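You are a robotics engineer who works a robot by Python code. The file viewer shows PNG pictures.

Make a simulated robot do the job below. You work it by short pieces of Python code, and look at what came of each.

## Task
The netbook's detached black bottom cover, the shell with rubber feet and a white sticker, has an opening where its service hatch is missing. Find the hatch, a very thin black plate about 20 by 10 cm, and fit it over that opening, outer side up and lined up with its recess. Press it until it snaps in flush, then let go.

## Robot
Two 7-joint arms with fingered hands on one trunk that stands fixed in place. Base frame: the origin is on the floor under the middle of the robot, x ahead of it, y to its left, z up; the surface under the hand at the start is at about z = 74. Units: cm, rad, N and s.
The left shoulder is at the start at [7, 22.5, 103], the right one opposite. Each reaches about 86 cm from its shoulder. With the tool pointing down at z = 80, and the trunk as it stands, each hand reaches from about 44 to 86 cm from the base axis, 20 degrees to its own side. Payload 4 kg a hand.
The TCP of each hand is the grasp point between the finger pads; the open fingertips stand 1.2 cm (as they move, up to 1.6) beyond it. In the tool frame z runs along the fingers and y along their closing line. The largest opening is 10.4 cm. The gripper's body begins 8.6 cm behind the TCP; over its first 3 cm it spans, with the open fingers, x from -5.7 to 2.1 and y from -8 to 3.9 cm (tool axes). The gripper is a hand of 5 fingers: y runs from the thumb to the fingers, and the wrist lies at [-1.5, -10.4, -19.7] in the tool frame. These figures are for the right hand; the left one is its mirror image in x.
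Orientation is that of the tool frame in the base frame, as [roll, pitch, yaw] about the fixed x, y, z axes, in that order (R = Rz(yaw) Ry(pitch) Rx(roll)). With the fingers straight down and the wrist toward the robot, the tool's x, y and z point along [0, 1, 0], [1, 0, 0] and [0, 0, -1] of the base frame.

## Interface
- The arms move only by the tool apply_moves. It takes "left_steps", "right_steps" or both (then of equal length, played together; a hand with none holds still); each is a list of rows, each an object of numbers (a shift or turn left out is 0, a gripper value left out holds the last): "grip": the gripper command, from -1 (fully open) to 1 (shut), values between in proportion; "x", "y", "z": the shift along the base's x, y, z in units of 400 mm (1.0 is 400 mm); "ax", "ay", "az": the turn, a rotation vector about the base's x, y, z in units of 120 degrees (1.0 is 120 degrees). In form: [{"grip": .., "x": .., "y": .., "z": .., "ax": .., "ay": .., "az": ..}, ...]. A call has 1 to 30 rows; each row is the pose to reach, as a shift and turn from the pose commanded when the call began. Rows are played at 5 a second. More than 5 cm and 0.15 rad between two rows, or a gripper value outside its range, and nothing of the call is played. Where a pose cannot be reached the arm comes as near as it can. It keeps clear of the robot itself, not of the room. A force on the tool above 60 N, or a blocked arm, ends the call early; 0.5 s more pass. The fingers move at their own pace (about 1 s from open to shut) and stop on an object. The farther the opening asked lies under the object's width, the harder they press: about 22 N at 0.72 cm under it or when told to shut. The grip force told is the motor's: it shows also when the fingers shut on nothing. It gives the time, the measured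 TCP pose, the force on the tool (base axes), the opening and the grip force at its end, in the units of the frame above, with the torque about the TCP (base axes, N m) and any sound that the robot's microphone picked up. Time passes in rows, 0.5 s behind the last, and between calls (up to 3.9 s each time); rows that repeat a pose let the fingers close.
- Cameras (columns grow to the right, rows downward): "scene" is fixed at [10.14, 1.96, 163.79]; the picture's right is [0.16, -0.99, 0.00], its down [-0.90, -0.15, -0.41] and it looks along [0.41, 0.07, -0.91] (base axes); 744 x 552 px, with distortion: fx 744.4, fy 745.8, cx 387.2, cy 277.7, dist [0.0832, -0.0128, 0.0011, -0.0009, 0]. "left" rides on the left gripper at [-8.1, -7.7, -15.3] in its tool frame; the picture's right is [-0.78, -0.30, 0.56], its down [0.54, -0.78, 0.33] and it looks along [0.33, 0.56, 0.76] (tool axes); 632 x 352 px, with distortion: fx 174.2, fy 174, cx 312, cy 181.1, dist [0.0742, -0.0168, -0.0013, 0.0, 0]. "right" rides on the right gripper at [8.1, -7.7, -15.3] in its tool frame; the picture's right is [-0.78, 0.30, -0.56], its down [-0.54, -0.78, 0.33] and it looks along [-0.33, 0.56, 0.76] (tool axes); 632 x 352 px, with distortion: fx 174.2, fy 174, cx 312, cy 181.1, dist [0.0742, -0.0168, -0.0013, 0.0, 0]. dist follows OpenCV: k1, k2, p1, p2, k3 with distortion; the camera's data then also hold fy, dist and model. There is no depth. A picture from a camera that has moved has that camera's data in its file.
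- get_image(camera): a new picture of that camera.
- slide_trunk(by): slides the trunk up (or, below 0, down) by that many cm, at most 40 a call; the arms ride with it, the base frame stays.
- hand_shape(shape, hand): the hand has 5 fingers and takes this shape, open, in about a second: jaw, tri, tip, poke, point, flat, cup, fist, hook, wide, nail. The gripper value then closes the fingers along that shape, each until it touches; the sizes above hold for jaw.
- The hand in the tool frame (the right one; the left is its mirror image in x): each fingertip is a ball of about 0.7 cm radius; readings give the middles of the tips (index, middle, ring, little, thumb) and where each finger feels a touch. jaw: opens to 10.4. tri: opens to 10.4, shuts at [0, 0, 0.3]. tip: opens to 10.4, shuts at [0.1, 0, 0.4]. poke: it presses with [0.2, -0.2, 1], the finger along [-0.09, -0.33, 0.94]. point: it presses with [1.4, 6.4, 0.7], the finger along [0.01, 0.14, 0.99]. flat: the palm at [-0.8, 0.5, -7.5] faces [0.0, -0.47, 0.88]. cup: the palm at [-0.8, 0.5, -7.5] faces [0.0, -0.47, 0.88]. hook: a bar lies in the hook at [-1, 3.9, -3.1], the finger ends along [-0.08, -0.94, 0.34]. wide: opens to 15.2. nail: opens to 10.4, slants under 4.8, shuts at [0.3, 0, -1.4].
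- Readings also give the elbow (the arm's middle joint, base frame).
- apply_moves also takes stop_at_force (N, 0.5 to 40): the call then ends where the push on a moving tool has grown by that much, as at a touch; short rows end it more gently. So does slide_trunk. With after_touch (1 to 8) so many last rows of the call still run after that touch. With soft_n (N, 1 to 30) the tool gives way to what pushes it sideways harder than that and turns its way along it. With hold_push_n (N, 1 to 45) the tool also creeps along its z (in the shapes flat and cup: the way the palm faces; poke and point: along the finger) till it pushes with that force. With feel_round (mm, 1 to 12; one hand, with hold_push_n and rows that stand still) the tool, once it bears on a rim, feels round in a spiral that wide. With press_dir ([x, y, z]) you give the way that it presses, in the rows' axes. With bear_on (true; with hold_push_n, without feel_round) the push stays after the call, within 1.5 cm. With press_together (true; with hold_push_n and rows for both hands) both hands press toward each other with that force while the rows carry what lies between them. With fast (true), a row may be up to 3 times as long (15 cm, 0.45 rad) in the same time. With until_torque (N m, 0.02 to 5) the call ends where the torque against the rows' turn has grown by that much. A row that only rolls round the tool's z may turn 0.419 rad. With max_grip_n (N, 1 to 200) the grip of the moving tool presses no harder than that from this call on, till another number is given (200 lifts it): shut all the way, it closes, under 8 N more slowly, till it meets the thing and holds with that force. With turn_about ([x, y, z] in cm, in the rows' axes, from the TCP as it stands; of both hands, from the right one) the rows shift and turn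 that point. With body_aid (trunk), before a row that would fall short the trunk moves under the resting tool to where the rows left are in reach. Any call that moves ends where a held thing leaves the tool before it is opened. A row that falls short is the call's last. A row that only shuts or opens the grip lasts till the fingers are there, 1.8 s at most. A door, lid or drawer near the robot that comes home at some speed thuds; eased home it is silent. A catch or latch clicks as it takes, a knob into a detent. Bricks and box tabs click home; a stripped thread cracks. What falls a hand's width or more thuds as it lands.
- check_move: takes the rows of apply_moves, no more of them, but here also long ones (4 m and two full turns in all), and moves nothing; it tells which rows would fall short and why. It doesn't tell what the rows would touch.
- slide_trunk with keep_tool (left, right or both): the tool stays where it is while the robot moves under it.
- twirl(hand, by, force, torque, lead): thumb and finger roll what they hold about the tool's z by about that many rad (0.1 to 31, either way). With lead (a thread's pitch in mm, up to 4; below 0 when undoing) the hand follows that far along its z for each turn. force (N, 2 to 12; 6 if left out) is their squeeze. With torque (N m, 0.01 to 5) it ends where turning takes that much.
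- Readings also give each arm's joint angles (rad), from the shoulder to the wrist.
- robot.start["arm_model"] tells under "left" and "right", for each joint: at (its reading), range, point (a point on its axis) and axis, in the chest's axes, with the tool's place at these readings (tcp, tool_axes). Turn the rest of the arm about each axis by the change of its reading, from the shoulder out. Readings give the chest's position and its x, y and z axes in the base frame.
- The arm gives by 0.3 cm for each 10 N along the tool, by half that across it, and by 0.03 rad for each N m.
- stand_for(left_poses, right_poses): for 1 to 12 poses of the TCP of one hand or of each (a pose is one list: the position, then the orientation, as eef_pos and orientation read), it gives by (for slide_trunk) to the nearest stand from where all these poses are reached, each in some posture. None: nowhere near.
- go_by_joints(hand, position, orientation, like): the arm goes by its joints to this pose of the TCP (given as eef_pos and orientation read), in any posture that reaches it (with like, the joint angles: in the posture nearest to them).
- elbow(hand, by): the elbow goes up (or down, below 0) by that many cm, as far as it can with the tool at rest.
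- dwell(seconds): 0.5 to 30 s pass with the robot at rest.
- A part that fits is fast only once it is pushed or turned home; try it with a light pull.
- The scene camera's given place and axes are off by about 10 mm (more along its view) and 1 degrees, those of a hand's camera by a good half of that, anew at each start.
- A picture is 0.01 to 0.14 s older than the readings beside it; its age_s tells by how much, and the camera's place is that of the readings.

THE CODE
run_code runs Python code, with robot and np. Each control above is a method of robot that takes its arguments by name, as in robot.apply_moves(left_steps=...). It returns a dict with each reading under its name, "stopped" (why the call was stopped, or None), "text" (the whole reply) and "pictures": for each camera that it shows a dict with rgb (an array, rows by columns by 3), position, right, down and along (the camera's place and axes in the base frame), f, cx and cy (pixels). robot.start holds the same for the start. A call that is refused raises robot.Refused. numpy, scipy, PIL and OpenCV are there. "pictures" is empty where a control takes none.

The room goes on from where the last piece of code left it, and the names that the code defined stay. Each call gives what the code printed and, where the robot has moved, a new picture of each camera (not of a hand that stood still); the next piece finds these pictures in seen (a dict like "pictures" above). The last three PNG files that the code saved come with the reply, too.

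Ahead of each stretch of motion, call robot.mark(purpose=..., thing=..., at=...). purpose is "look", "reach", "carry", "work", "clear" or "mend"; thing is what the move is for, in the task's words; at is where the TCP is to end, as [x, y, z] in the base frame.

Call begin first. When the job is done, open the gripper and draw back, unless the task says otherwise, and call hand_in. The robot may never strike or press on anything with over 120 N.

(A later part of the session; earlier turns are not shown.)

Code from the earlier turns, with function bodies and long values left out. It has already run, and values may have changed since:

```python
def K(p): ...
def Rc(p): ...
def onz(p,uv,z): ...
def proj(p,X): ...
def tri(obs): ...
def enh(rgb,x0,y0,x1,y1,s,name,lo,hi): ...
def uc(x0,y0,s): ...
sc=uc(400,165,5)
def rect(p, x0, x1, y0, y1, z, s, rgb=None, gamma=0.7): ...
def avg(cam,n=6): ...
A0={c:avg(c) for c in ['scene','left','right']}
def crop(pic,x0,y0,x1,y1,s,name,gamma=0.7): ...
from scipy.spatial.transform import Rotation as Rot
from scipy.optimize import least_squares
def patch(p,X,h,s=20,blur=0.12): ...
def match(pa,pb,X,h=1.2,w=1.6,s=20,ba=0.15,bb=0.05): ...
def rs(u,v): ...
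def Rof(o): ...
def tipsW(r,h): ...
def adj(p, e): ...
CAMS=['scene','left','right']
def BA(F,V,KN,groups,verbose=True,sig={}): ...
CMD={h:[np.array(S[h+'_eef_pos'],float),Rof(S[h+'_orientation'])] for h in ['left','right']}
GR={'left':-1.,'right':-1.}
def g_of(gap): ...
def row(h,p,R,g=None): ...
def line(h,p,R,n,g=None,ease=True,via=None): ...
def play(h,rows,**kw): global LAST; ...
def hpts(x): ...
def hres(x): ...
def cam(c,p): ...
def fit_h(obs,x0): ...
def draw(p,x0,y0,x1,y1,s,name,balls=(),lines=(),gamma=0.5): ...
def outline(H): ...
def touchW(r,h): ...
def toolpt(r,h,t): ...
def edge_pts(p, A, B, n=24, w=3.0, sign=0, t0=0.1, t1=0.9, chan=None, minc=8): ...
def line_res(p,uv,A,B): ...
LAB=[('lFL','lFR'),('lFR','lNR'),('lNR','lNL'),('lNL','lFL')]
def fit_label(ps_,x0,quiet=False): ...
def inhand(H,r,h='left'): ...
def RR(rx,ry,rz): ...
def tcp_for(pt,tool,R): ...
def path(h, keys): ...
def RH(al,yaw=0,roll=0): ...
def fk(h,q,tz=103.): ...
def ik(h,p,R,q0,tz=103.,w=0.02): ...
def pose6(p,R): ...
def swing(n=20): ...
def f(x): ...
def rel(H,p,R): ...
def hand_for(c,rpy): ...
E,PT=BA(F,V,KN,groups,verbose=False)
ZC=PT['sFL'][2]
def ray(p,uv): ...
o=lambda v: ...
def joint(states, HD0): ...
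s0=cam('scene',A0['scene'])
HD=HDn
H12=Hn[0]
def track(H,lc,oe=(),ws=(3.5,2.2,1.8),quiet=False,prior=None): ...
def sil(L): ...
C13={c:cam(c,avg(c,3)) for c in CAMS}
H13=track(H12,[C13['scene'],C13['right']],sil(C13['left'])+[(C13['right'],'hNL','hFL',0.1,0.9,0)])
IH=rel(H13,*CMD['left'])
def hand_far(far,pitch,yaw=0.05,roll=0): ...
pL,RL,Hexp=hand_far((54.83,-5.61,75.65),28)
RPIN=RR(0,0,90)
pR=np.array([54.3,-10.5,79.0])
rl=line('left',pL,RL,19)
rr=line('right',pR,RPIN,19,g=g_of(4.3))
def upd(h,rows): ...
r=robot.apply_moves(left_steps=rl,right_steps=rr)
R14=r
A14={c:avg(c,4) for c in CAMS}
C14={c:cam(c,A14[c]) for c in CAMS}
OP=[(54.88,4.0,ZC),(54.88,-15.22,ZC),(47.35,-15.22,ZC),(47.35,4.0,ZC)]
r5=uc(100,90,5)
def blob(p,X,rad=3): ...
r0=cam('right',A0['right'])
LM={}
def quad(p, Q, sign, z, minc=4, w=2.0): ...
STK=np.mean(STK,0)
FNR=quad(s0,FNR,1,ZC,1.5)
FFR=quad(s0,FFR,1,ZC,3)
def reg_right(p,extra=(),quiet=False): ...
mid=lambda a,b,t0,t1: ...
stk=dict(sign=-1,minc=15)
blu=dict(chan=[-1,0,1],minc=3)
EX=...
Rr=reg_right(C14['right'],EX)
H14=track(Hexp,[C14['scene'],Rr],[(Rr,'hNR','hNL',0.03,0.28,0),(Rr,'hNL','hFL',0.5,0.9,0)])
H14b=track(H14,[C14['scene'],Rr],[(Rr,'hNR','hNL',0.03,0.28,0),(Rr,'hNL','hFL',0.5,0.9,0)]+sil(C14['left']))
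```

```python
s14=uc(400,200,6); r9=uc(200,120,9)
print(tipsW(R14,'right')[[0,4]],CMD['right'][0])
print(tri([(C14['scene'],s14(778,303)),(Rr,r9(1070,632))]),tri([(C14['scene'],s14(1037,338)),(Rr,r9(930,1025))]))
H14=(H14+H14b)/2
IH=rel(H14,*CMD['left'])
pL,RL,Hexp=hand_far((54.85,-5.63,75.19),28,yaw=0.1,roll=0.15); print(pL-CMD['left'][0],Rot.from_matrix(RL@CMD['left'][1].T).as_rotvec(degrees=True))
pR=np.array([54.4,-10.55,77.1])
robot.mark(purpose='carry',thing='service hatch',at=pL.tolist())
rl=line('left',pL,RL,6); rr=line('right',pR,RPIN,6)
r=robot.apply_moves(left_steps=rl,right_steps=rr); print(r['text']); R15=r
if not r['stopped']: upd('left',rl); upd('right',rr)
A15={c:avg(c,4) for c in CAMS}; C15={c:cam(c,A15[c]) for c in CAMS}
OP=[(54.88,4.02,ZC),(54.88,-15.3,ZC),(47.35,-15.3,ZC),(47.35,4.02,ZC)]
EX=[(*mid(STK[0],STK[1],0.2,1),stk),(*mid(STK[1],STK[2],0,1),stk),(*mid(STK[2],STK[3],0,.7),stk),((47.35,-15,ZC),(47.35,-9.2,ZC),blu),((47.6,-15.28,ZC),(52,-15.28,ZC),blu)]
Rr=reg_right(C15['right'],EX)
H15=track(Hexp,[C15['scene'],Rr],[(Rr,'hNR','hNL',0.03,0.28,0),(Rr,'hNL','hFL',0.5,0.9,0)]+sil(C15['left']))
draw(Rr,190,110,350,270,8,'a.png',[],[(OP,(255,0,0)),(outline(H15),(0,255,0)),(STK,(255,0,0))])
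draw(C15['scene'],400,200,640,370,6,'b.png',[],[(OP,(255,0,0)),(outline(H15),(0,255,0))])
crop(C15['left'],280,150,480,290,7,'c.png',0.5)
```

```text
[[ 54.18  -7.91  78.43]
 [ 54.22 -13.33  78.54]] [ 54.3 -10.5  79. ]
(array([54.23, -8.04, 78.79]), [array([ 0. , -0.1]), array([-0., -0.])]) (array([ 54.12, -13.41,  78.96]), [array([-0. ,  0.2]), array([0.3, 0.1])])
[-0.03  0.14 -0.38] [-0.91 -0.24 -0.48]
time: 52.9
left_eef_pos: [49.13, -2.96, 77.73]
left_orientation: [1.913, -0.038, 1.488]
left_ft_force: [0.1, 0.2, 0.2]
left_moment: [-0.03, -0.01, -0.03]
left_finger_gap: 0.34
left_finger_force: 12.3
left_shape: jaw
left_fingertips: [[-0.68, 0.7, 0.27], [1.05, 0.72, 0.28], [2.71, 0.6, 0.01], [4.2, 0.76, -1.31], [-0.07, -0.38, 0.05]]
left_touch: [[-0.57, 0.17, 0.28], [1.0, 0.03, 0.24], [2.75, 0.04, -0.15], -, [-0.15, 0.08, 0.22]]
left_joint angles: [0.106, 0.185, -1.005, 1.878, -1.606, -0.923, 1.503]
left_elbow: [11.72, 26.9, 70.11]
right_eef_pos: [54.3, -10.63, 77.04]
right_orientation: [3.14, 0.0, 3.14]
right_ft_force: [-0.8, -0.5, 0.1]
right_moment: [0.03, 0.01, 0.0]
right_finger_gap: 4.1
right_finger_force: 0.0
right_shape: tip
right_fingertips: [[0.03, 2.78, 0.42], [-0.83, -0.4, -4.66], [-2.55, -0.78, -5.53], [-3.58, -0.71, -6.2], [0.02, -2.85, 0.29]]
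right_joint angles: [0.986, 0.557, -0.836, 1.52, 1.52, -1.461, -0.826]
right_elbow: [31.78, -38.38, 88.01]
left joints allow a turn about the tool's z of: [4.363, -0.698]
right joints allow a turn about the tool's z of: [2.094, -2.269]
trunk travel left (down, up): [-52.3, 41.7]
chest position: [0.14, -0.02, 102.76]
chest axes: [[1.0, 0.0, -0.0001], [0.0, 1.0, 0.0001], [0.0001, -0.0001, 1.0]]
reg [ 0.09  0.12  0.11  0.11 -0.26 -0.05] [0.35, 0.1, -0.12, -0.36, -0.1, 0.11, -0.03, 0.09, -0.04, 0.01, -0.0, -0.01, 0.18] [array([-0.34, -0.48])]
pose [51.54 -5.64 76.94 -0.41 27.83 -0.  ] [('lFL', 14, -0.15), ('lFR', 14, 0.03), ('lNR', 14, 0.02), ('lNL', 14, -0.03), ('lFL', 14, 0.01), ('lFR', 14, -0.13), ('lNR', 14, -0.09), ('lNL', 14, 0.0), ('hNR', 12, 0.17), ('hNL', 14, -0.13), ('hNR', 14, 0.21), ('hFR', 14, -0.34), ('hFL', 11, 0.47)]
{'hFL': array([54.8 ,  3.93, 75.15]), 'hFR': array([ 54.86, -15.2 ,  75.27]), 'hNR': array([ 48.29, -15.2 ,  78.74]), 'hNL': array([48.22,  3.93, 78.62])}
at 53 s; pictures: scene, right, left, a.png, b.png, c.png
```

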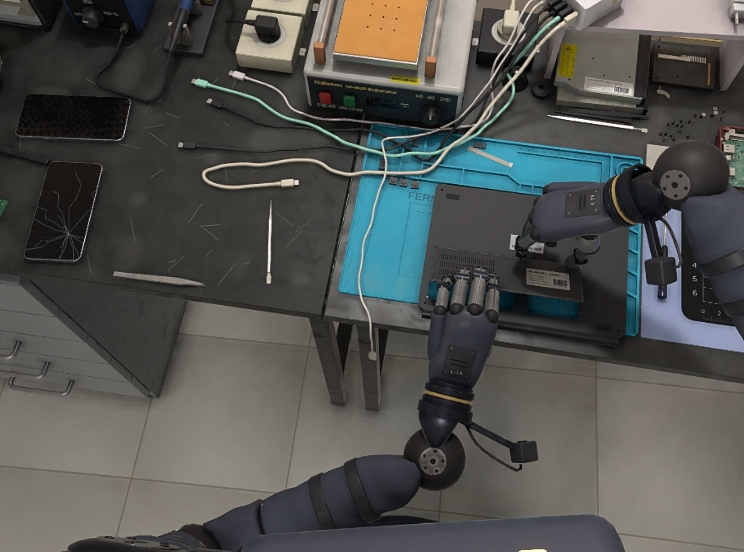

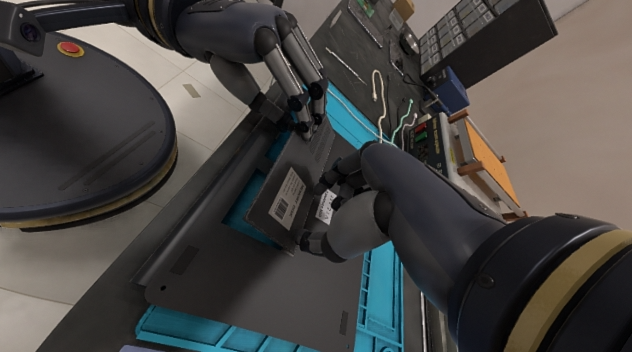

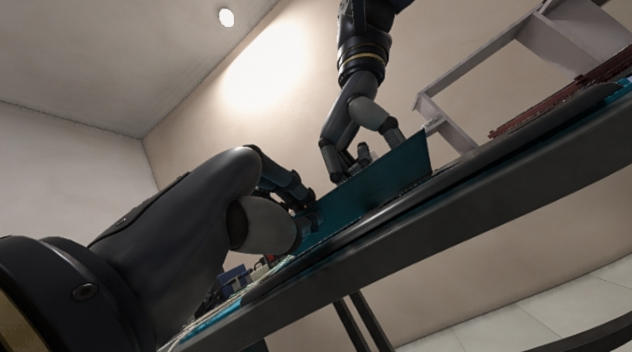

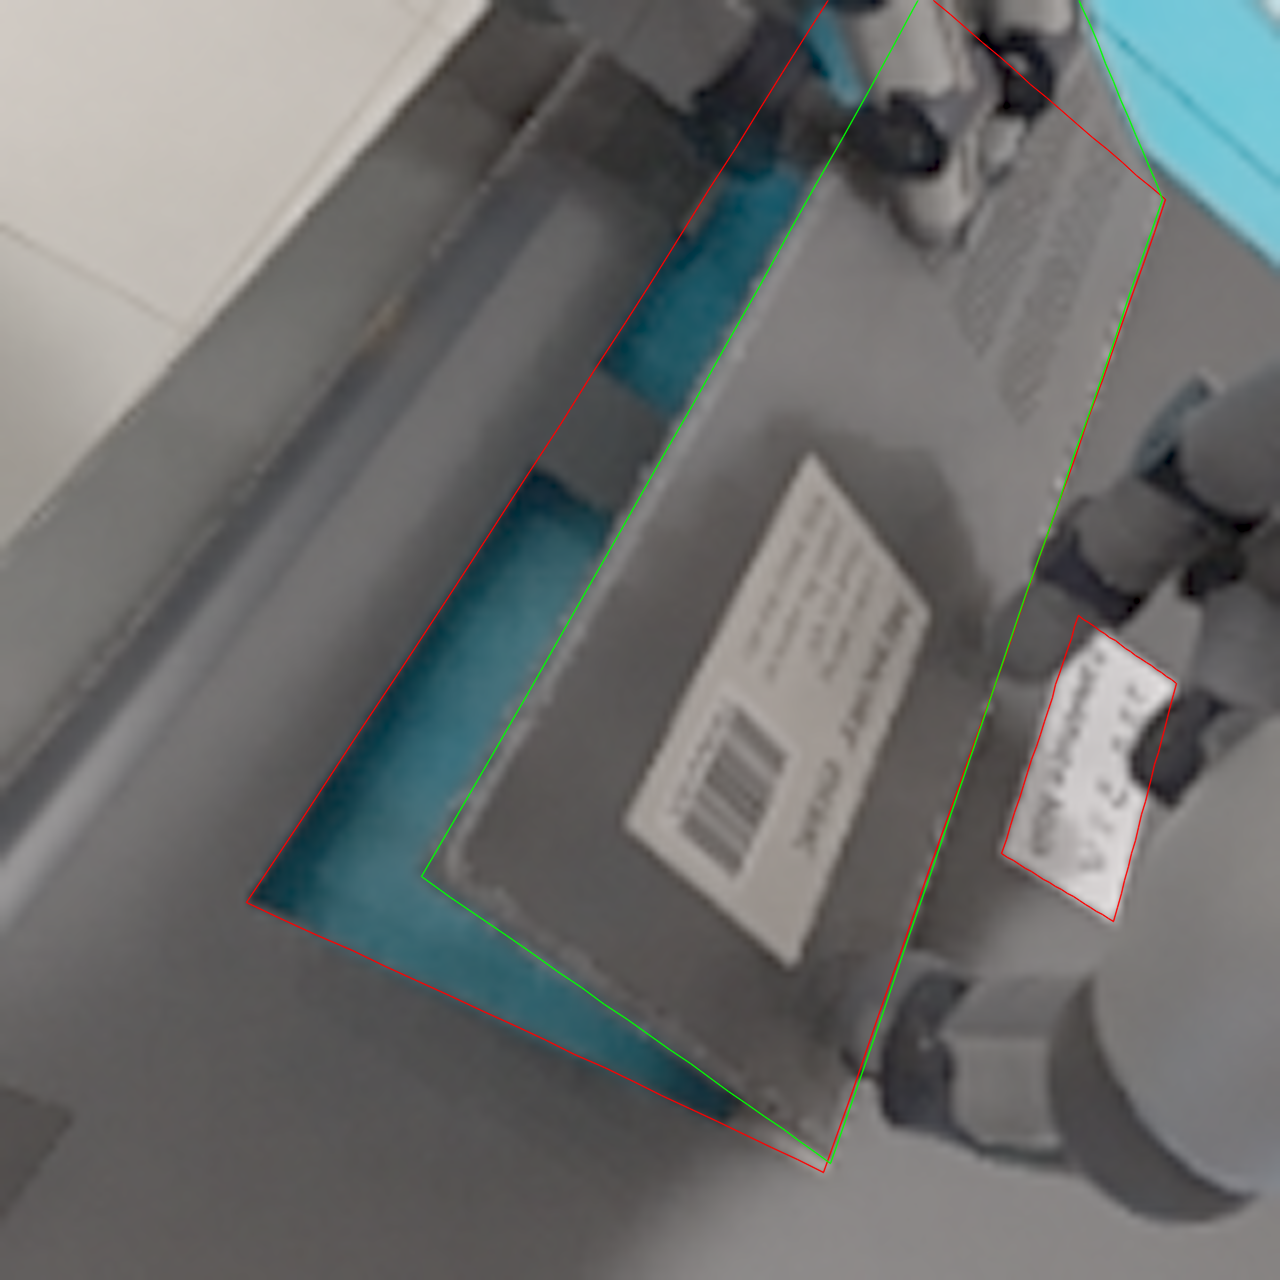

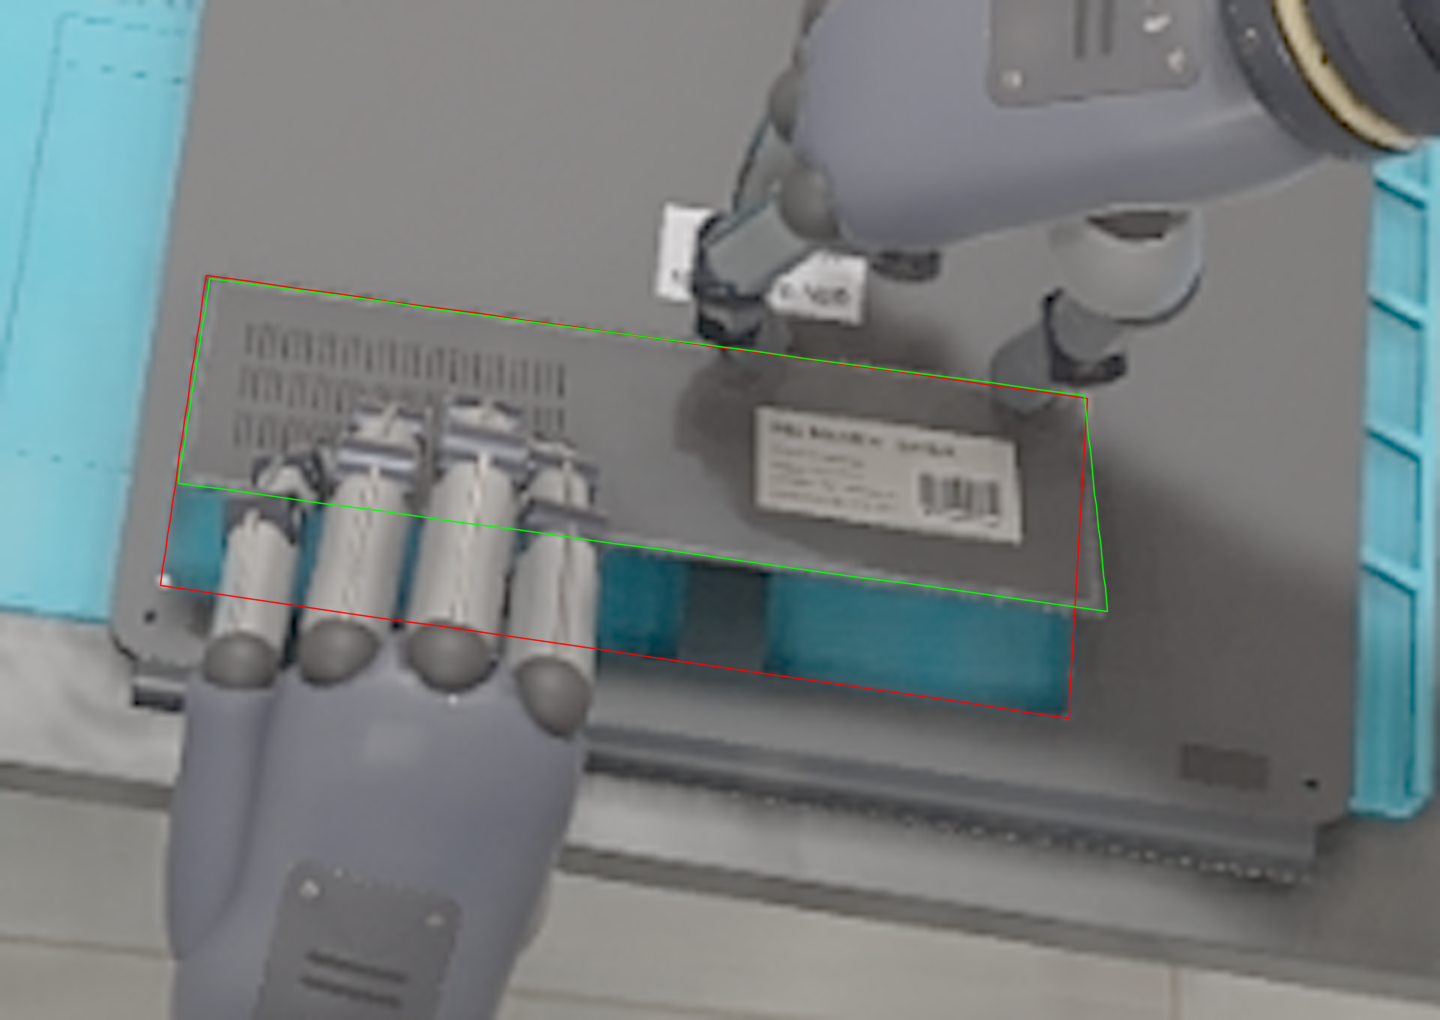

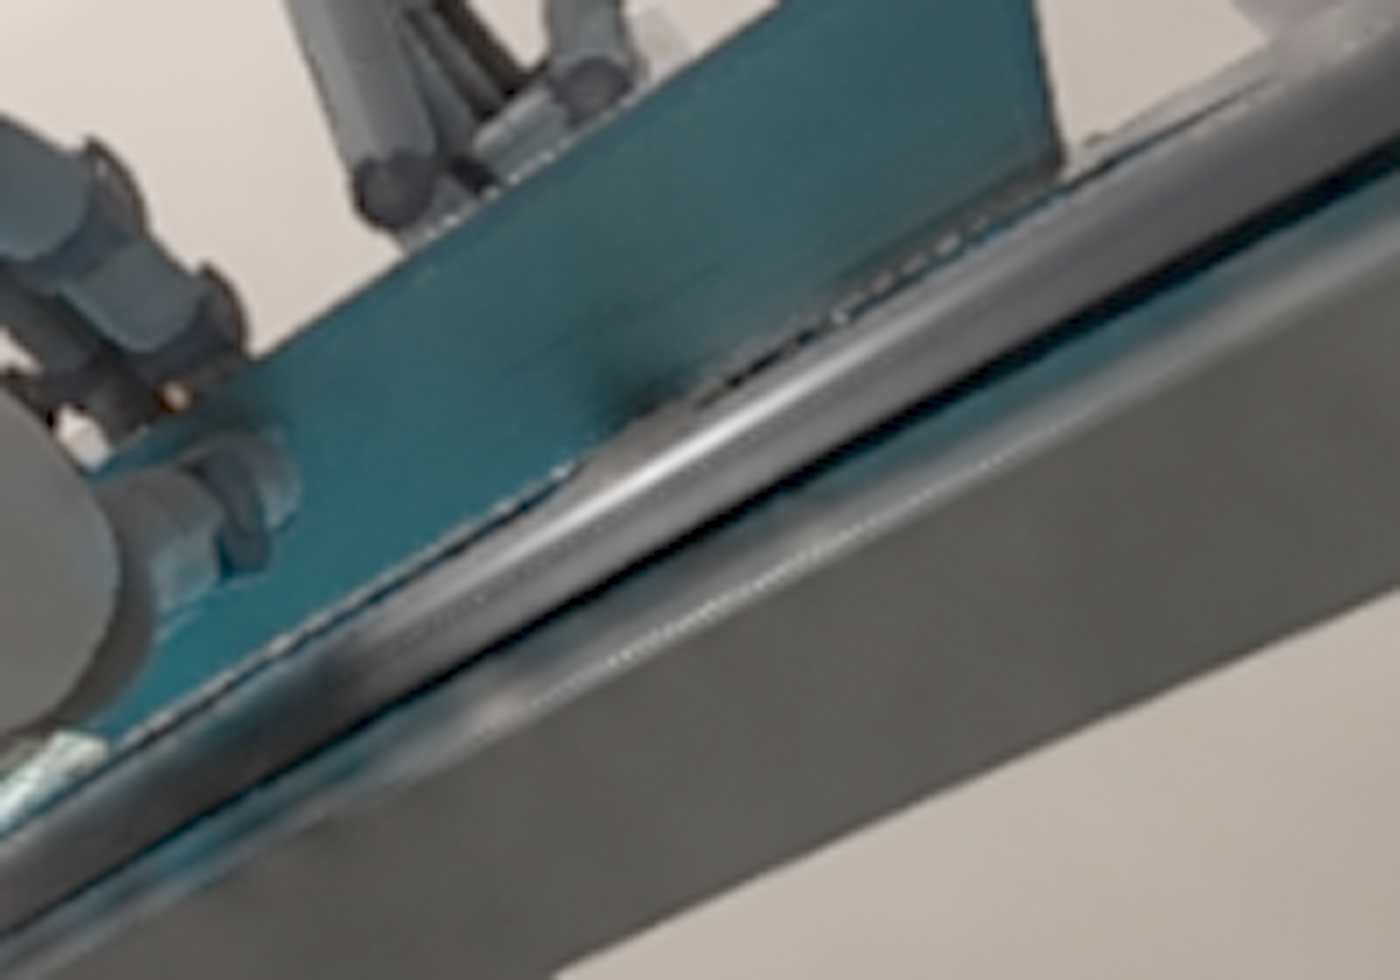

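```python
robot.mark(purpose='work',thing='service hatch',at=[54.4,-10.55,76.3])
rows=[row('right',(54.4,-10.55,z),RPIN) for z in np.arange(76.9,75.89,-0.1)]
r=play('right',rows,stop_at_force=2); R16a=r
CMD['right'][1]=RPIN
if r['stopped']:
    p=CMD['right'][0]; r=play('right',[row('right',p,RPIN)]*4,hold_push_n=4,bear_on=True); CMD['right'][1]=RPIN
R16=r; print({k:r[k] for k in r if k.startswith('left_') and ('force' in k or 'touch' in k)})
A16={c:avg(c,3) for c in CAMS}; C16={c:cam(c,A16[c]) for c in CAMS}
Rr=reg_right(C16['right'],EX)
H16=track(H15,[C16['scene'],Rr],[(Rr,'hNR','hNL',0.03,0.28,0),(Rr,'hNL','hFL',0.5,0.9,0)]+sil(C16['left']))
draw(Rr,190,100,350,270,8,'a.png',[],[(OP,(255,0,0)),(outline(H16),(0,255,0)),(STK,(255,0,0))])
crop(C16['left'],230,120,480,300,6,'c.png',0.5)
```

```text
time: 54.3
right_eef_pos: [54.42, -10.73, 76.79]
right_orientation: [3.141, 0.0, 3.14]
right_ft_force: [-0.7, 0.5, -0.2]
right_moment: [0.03, 0.03, -0.01]
right_finger_gap: 4.31
right_finger_force: 0.1
right_shape: tip
right_fingertips: [[0.03, 2.78, 0.42], [-0.83, -0.4, -4.66], [-2.55, -0.78, -5.53], [-3.58, -0.71, -6.2], [0.0, -2.91, 0.2]]
right_joint angles: [0.983, 0.557, -0.838, 1.517, 1.517, -1.457, -0.831]
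right_elbow: [31.67, -38.62, 87.66]
right joints allow a turn about the tool's z of: [2.094, -2.269]
stopped in row 5 (right hand): the force on the tool changed by as much as was asked; the commanded pose now lies on the row's line, as far along as the tool got
time: 55.3
right_eef_pos: [54.36, -10.65, 76.77]
right_orientation: [-3.141, 0.001, 3.141]
right_ft_force: [1.4, 0.8, 3.1]
right_mean force: [0.42, 0.02, 2.86]
right_still pressing with: 4
right_moment: [0.05, 0.03, 0.0]
right_finger_gap: 4.32
right_finger_force: 0.1
right_shape: tip
right_fingertips: [[0.03, 2.78, 0.42], [-0.83, -0.4, -4.66], [-2.55, -0.78, -5.53], [-3.58, -0.71, -6.2], [0.0, -3.01, 0.26]]
right_touch: [[0.37, 3.13, 1.15], -, -, -, [0.24, -3.27, 1.18]]
right_joint angles: [0.981, 0.555, -0.84, 1.518, 1.513, -1.456, -0.831]
right_elbow: [31.47, -38.52, 87.73]
right joints allow a turn about the tool's z of: [2.094, -2.269]
{'left_ft_force': [-0.5, 0.5, 0.1], 'left_mean force': [0.33, 0.57, -0.56], 'left_finger_force': 12.3, 'left_touch': [[-0.64, 0.12, 0.3], [1.0, 0.09, 0.19], [2.66, -0.01, -0.09], None, [0.0, 0.19, 0.21]]}
reg [ 0.02  0.06 -0.1   0.09 -0.37  0.12] [0.27, 0.18, -0.08, -0.3, -0.04, 0.11, 0.05, 0.14, 0.07, 0.02, 0.04, -0.04, 0.19] [array([-0.44, -0.49])]
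pose [51.52 -5.63 76.92 -0.63 28.44 -0.49] [('lFL', 14, -0.07), ('lFR', 14, 0.04), ('lNR', 14, -0.14), ('lNL', 14, -0.08), ('lFL', 14, -0.03), ('lFR', 14, -0.15), ('lNR', 14, 0.05), ('lNL', 14, 0.03), ('hNR', 14, -0.08), ('hNL', 14, -0.2), ('hNR', 14, 0.44), ('hFR', 14, -0.38), ('hFL', 11, 0.36)]
{'hFL': array([54.82,  3.91, 75.05]), 'hFR': array([ 54.76, -15.23,  75.24]), 'hNR': array([ 48.22, -15.17,  78.78]), 'hNL': array([48.28,  3.96, 78.59])}
at 55 s; pictures: scene, right, a.png, c.png
```

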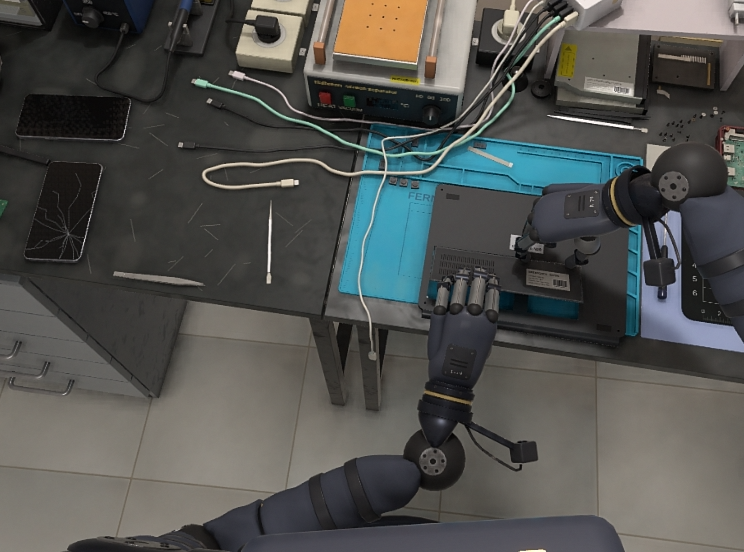

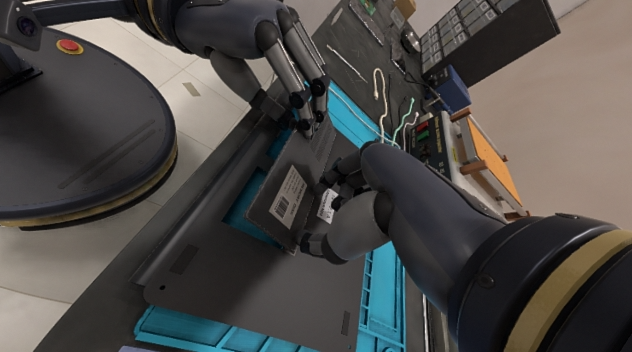

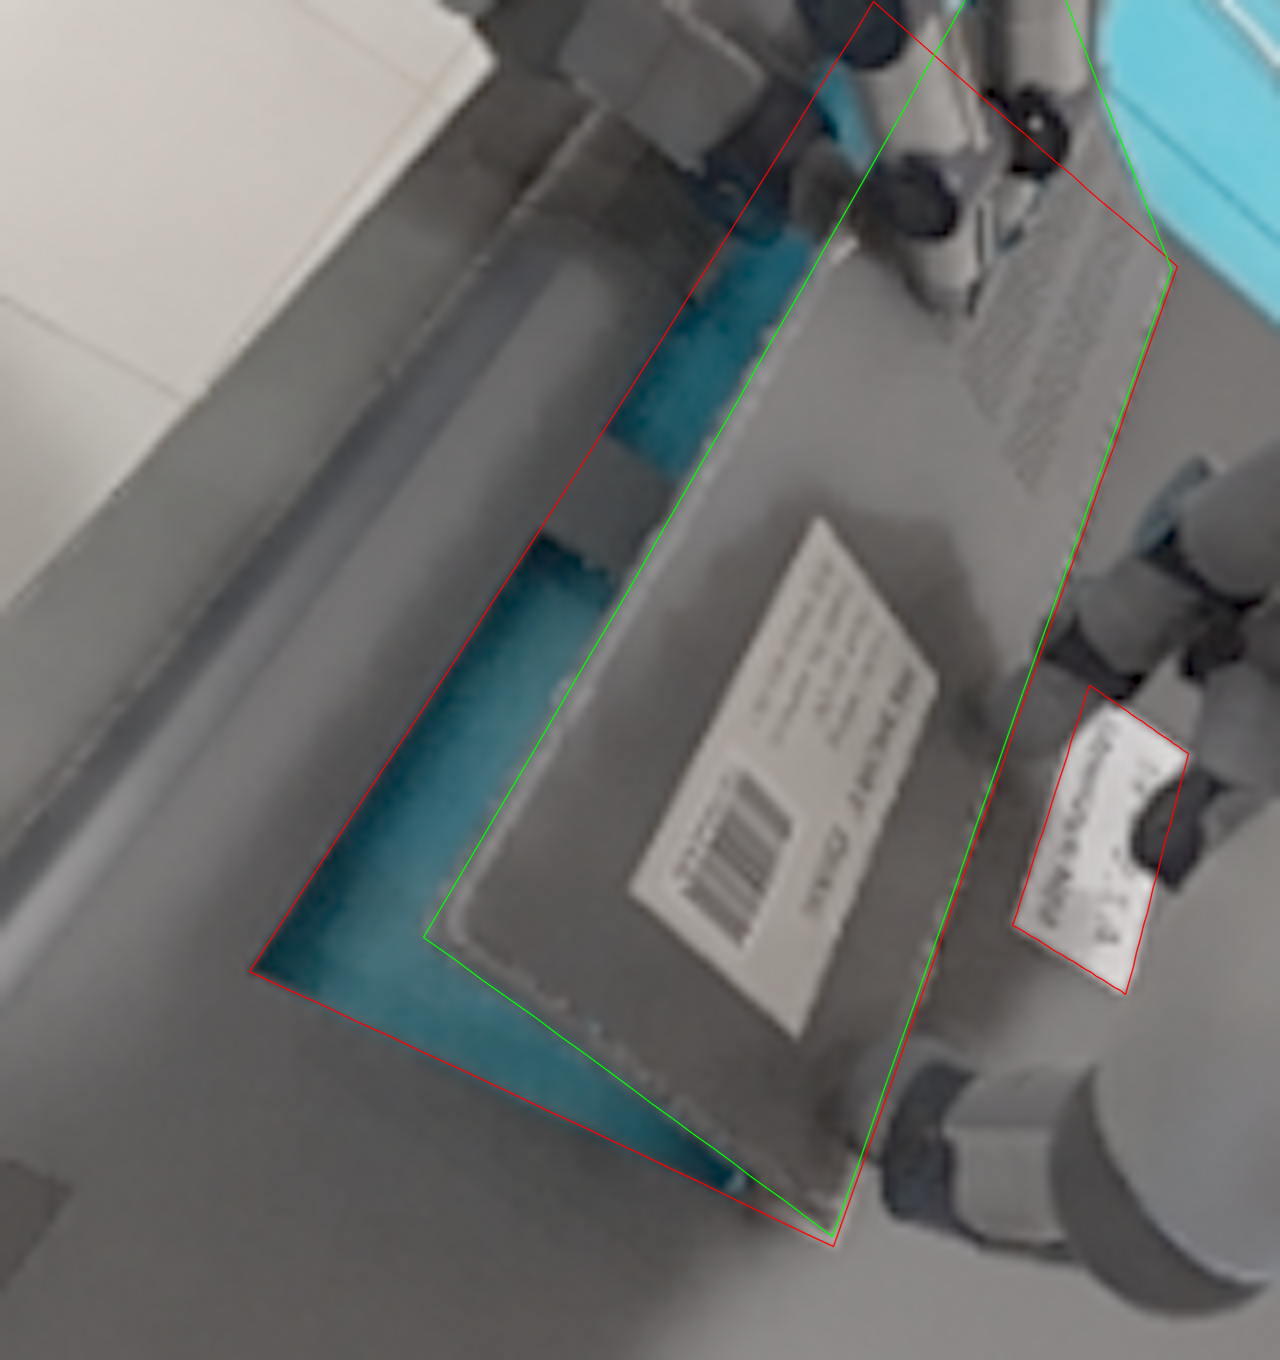

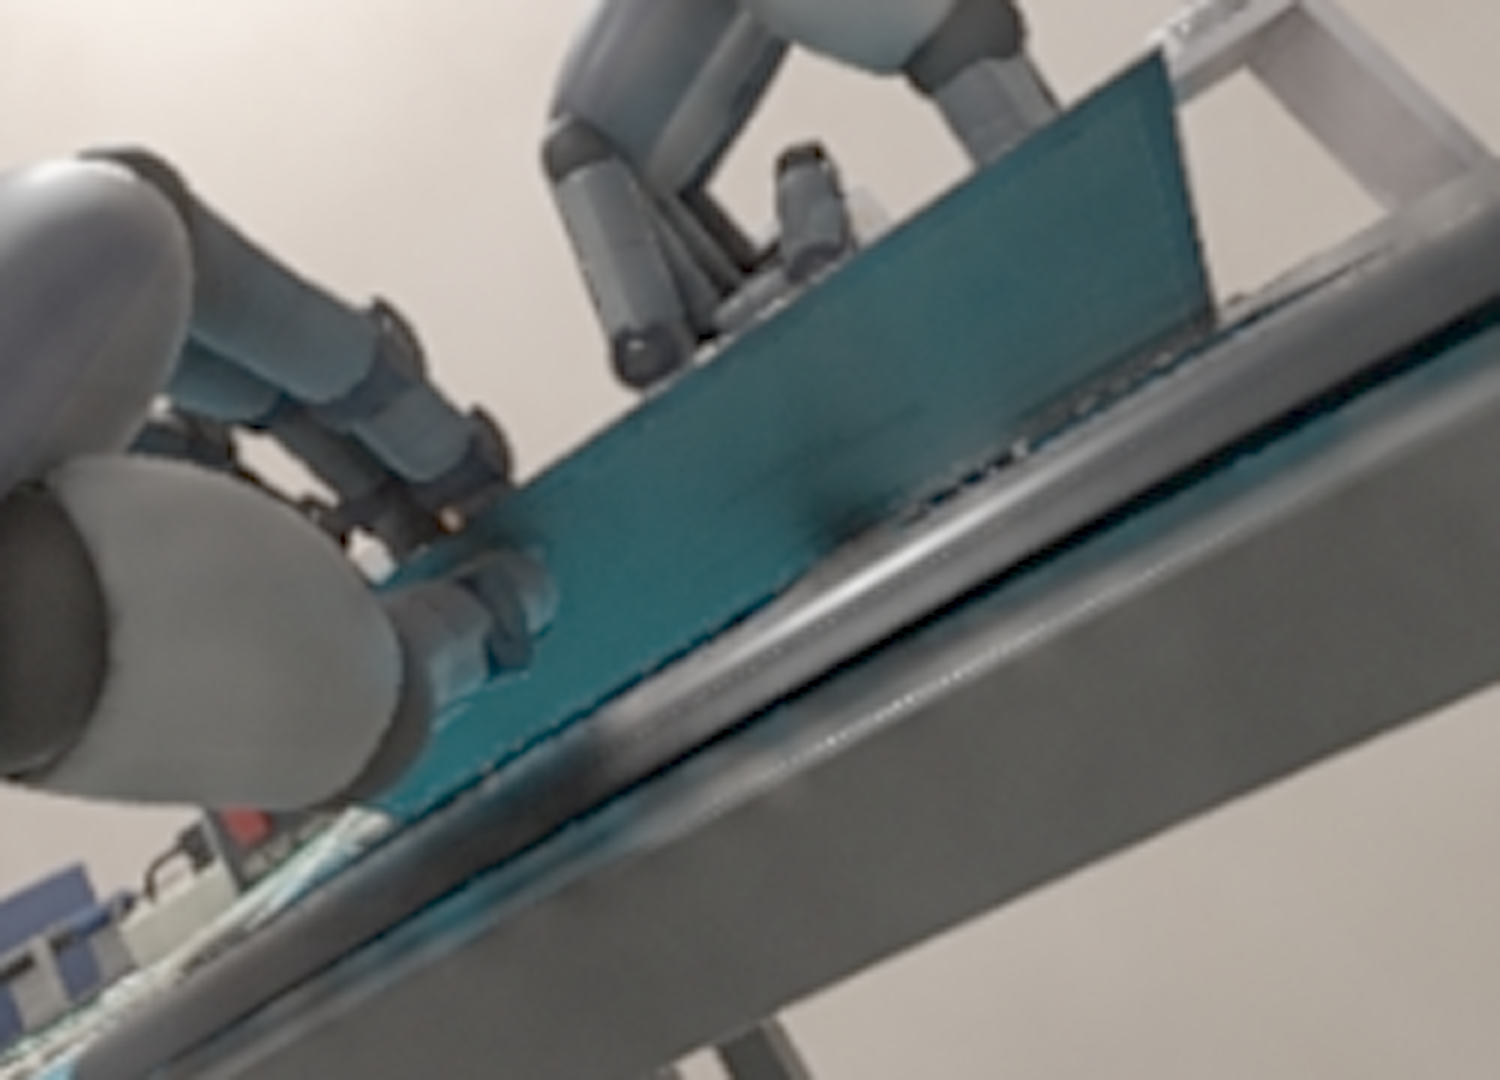

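```python
def on_tool_x(p,uv,r,h,x):
    R=Rof(r[h+'_orientation']); o=R.T@(p['position']-r[h+'_eef_pos']); d=R.T@ray(p,[uv])[0]
    return o+d*(x-o[0])/d[0]
l5=uc(250,100,5)
print('right thumb gap 4.1: IP',on_tool_x(C14['left'],l5(718,196),R14,'right',0.8),'IP back',on_tool_x(C14['left'],l5(762,196),R14,'right',0.6),'MCP',on_tool_x(C14['left'],l5(640,82),R14,'right',0),'MCP back',on_tool_x(C14['left'],l5(683,62),R14,'right',0))
Rr14=reg_right(C14['right'],EX,quiet=True)
for nm,u,x in [('IP',(893,205),-.8),('IP back',(868,228),-.5),('MCP',(775,115),0),('MCP back',(735,132),0),('thenar',(640,80),0),('thenar2',(590,30),0)]: print('left thumb',nm,on_tool_x(Rr14,r5(*u),R14,'left',x))
print(CMD['left'][0],Rot.from_matrix(CMD['left'][1]@RH(0).T).as_euler('xyz',degrees=True),tipsW(R16,'left'))
crop(C14['right'],220,70,320,170,12,'a.png',0.45)
```

```text
right thumb gap 4.1: IP [ 0.8  -3.76 -1.95] IP back [ 0.6  -4.45 -1.43] MCP [ 0.   -4.25 -5.48] MCP back [ 0.   -5.19 -5.22]
left thumb IP [-0.8  -0.83 -2.03]
left thumb IP back [-0.5  -2.45 -1.61]
left thumb MCP [ 0.   -3.11 -4.72]
left thumb MCP back [ 0.   -4.75 -4.84]
left thumb thenar [ 0.   -6.33 -6.83]
left thumb thenar2 [ 0.   -6.49 -8.17]
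[49.13 -2.84 77.74] [ 2.17 19.49 -4.11] [[49.55 -3.68 78.26]
 [49.71 -1.96 78.34]
 [49.55 -0.28 78.38]
 [48.48  1.28 79.03]
 [49.04 -2.99 77.34]]
at 55 s; pictures: a.png
```

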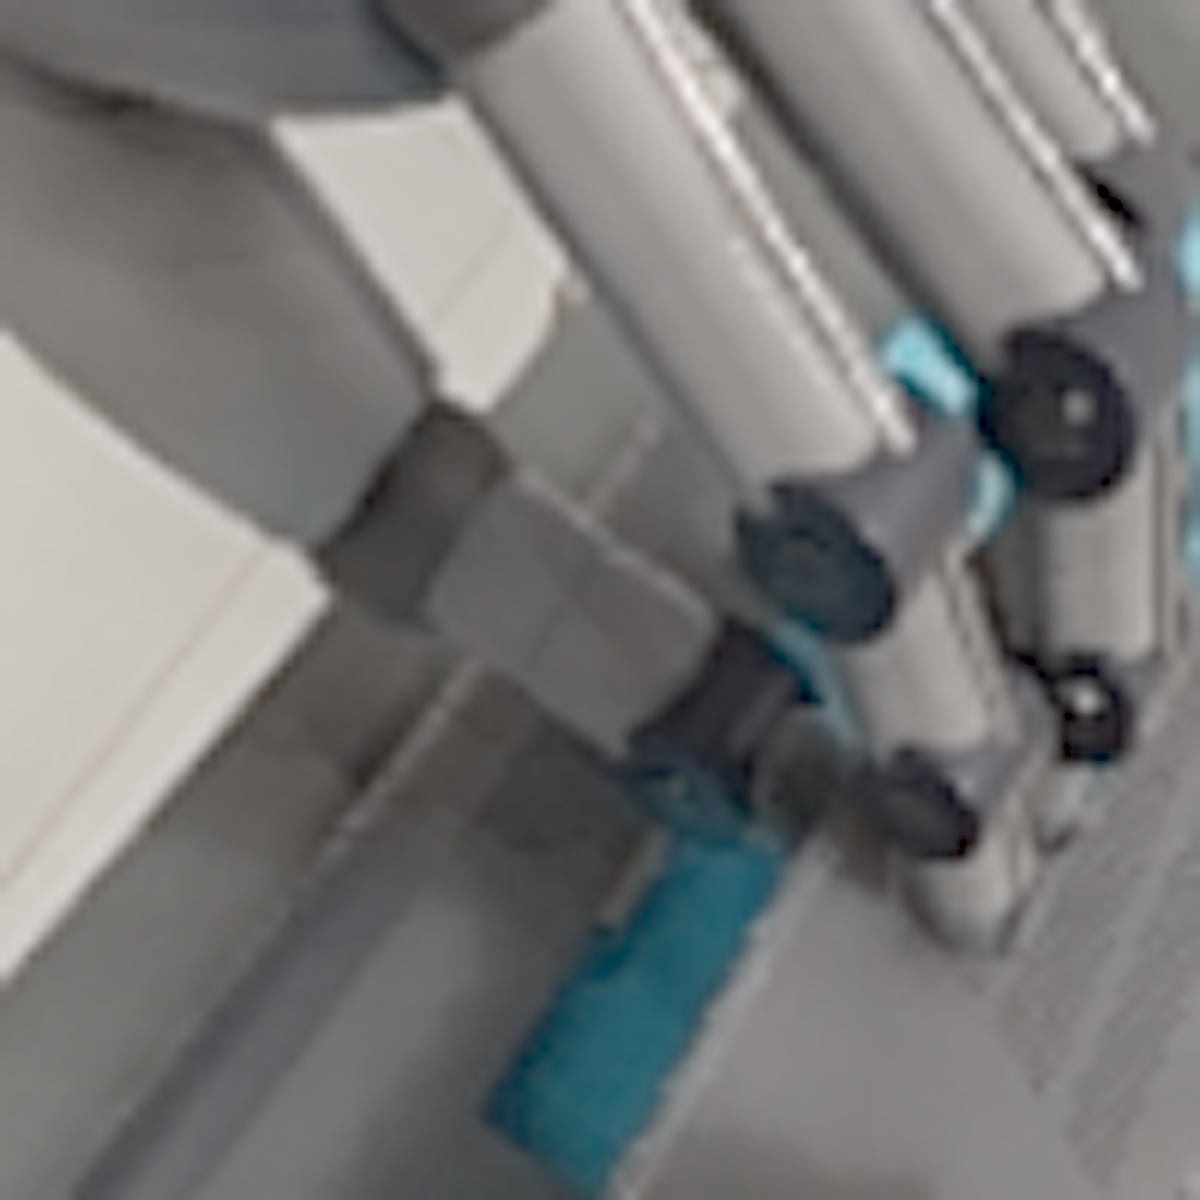

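```python
KF=[(20,.6,49.04,77.2,0),(21,1.0,49.0,77.1,0),(23,1.4,48.9,76.95,0),(25,1.8,48.75,76.8,0),(27,2.2,48.55,76.65,0),(29,2.2,48.3,76.5,0),(31,2.2,48.05,76.38,0),(32.5,2.2,47.8,76.28,0),(34,2.2,47.55,76.22,0),(35,2.2,47.3,76.18,0),(35,2.2,47.05,76.15,0),(35,2.2,46.8,76.15,0),(35,2.2,46.5,76.15,0),(35,2.2,46.0,76.25,0.1),(34,2.2,45.2,76.6,0.6),(33,2.2,44.3,77.2,1.7),(32,2.2,43.4,77.8,3.3),(31,2.2,42.7,78.3,4.8),(30,2.2,42.3,78.6,5.7),(30,2.2,42.2,78.7,6.0)]
rows=[]; R0=CMD['left'][1]
for al,g,x,z,dy in KF:
    R=Rot.from_euler('y',al-19.5,degrees=True).as_matrix()@R0
    p=tcp_for((x,-3.0+dy,z),(-0.05,-(g/2+0.72),0.28),R); rows.append(row('left',p,R,g_of(g)))
print(p); c=robot.check_move(left_steps=rows)['text']; print(c)
if c.startswith('every row'):
    robot.mark(purpose='carry',thing='service hatch',at=p.tolist())
    r=play('left',rows,stop_at_force=6); R17=r; print('\n'.join(l for l in r['text'].split('\n') if l.startswith('right')))
    A17={c:avg(c,4) for c in CAMS}; C17={c:cam(c,A17[c]) for c in CAMS}
    draw(C17['scene'],400,200,640,370,6,'a.png',[],[(OP,(255,0,0))])
    crop(C17['right'],170,100,350,280,7,'b.png',0.5)
    crop(C17['left'],270,120,520,300,6,'c.png',0.5)
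```

```text
[42.87  2.96 80.42]
every row is in reach
left fingertips at the last pose, as now bent (base frame): [[43.5, 2.2, 80.9], [43.6, 3.8, 80.9], [43.5, 5.5, 81.0], [42.5, 7.0, 81.8], [42.8, 2.7, 80.1]]
time: 61.8
left_eef_pos: [42.91, 2.85, 80.39]
left_orientation: [2.096, -0.022, 1.483]
left_ft_force: [0.0, -1.0, -0.1]
left_moment: [0.0, 0.03, 0.0]
left_finger_gap: 2.15
left_finger_force: 0.0
left_shape: jaw
left_fingertips: [[-0.62, 1.78, 0.36], [1.1, 1.83, 0.41], [2.67, 1.93, -0.04], [4.21, 1.98, -1.29], [-0.04, -1.94, 0.25]]
left_joint angles: [-0.089, 0.307, -0.942, 2.288, -1.293, -0.937, 1.122]
left_elbow: [5.58, 30.75, 70.95]
left joints allow a turn about the tool's z of: [4.887, -0.873]
right_eef_pos: [54.43, -10.64, 76.34]
right_orientation: [-3.14, -0.001, 3.138]
right_ft_force: [0.1, 0.1, 2.7]
right_still pressing with: 4
right_moment: [0.03, -0.01, 0.0]
right_finger_gap: 4.47
right_finger_force: 0.3
right_shape: tip
right_fingertips: [[-0.01, 2.89, 0.44], [-0.83, -0.4, -4.66], [-2.55, -0.78, -5.53], [-3.58, -0.71, -6.2], [-0.16, -2.92, 0.15]]
right_touch: [[0.39, 3.06, 1.28], -, -, -, [0.29, -3.31, 1.13]]
right_joint angles: [0.976, 0.555, -0.84, 1.517, 1.511, -1.452, -0.833]
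right_elbow: [31.57, -39.01, 87.43]
at 62 s; pictures: scene, right, left, a.png, b.png, c.png
```

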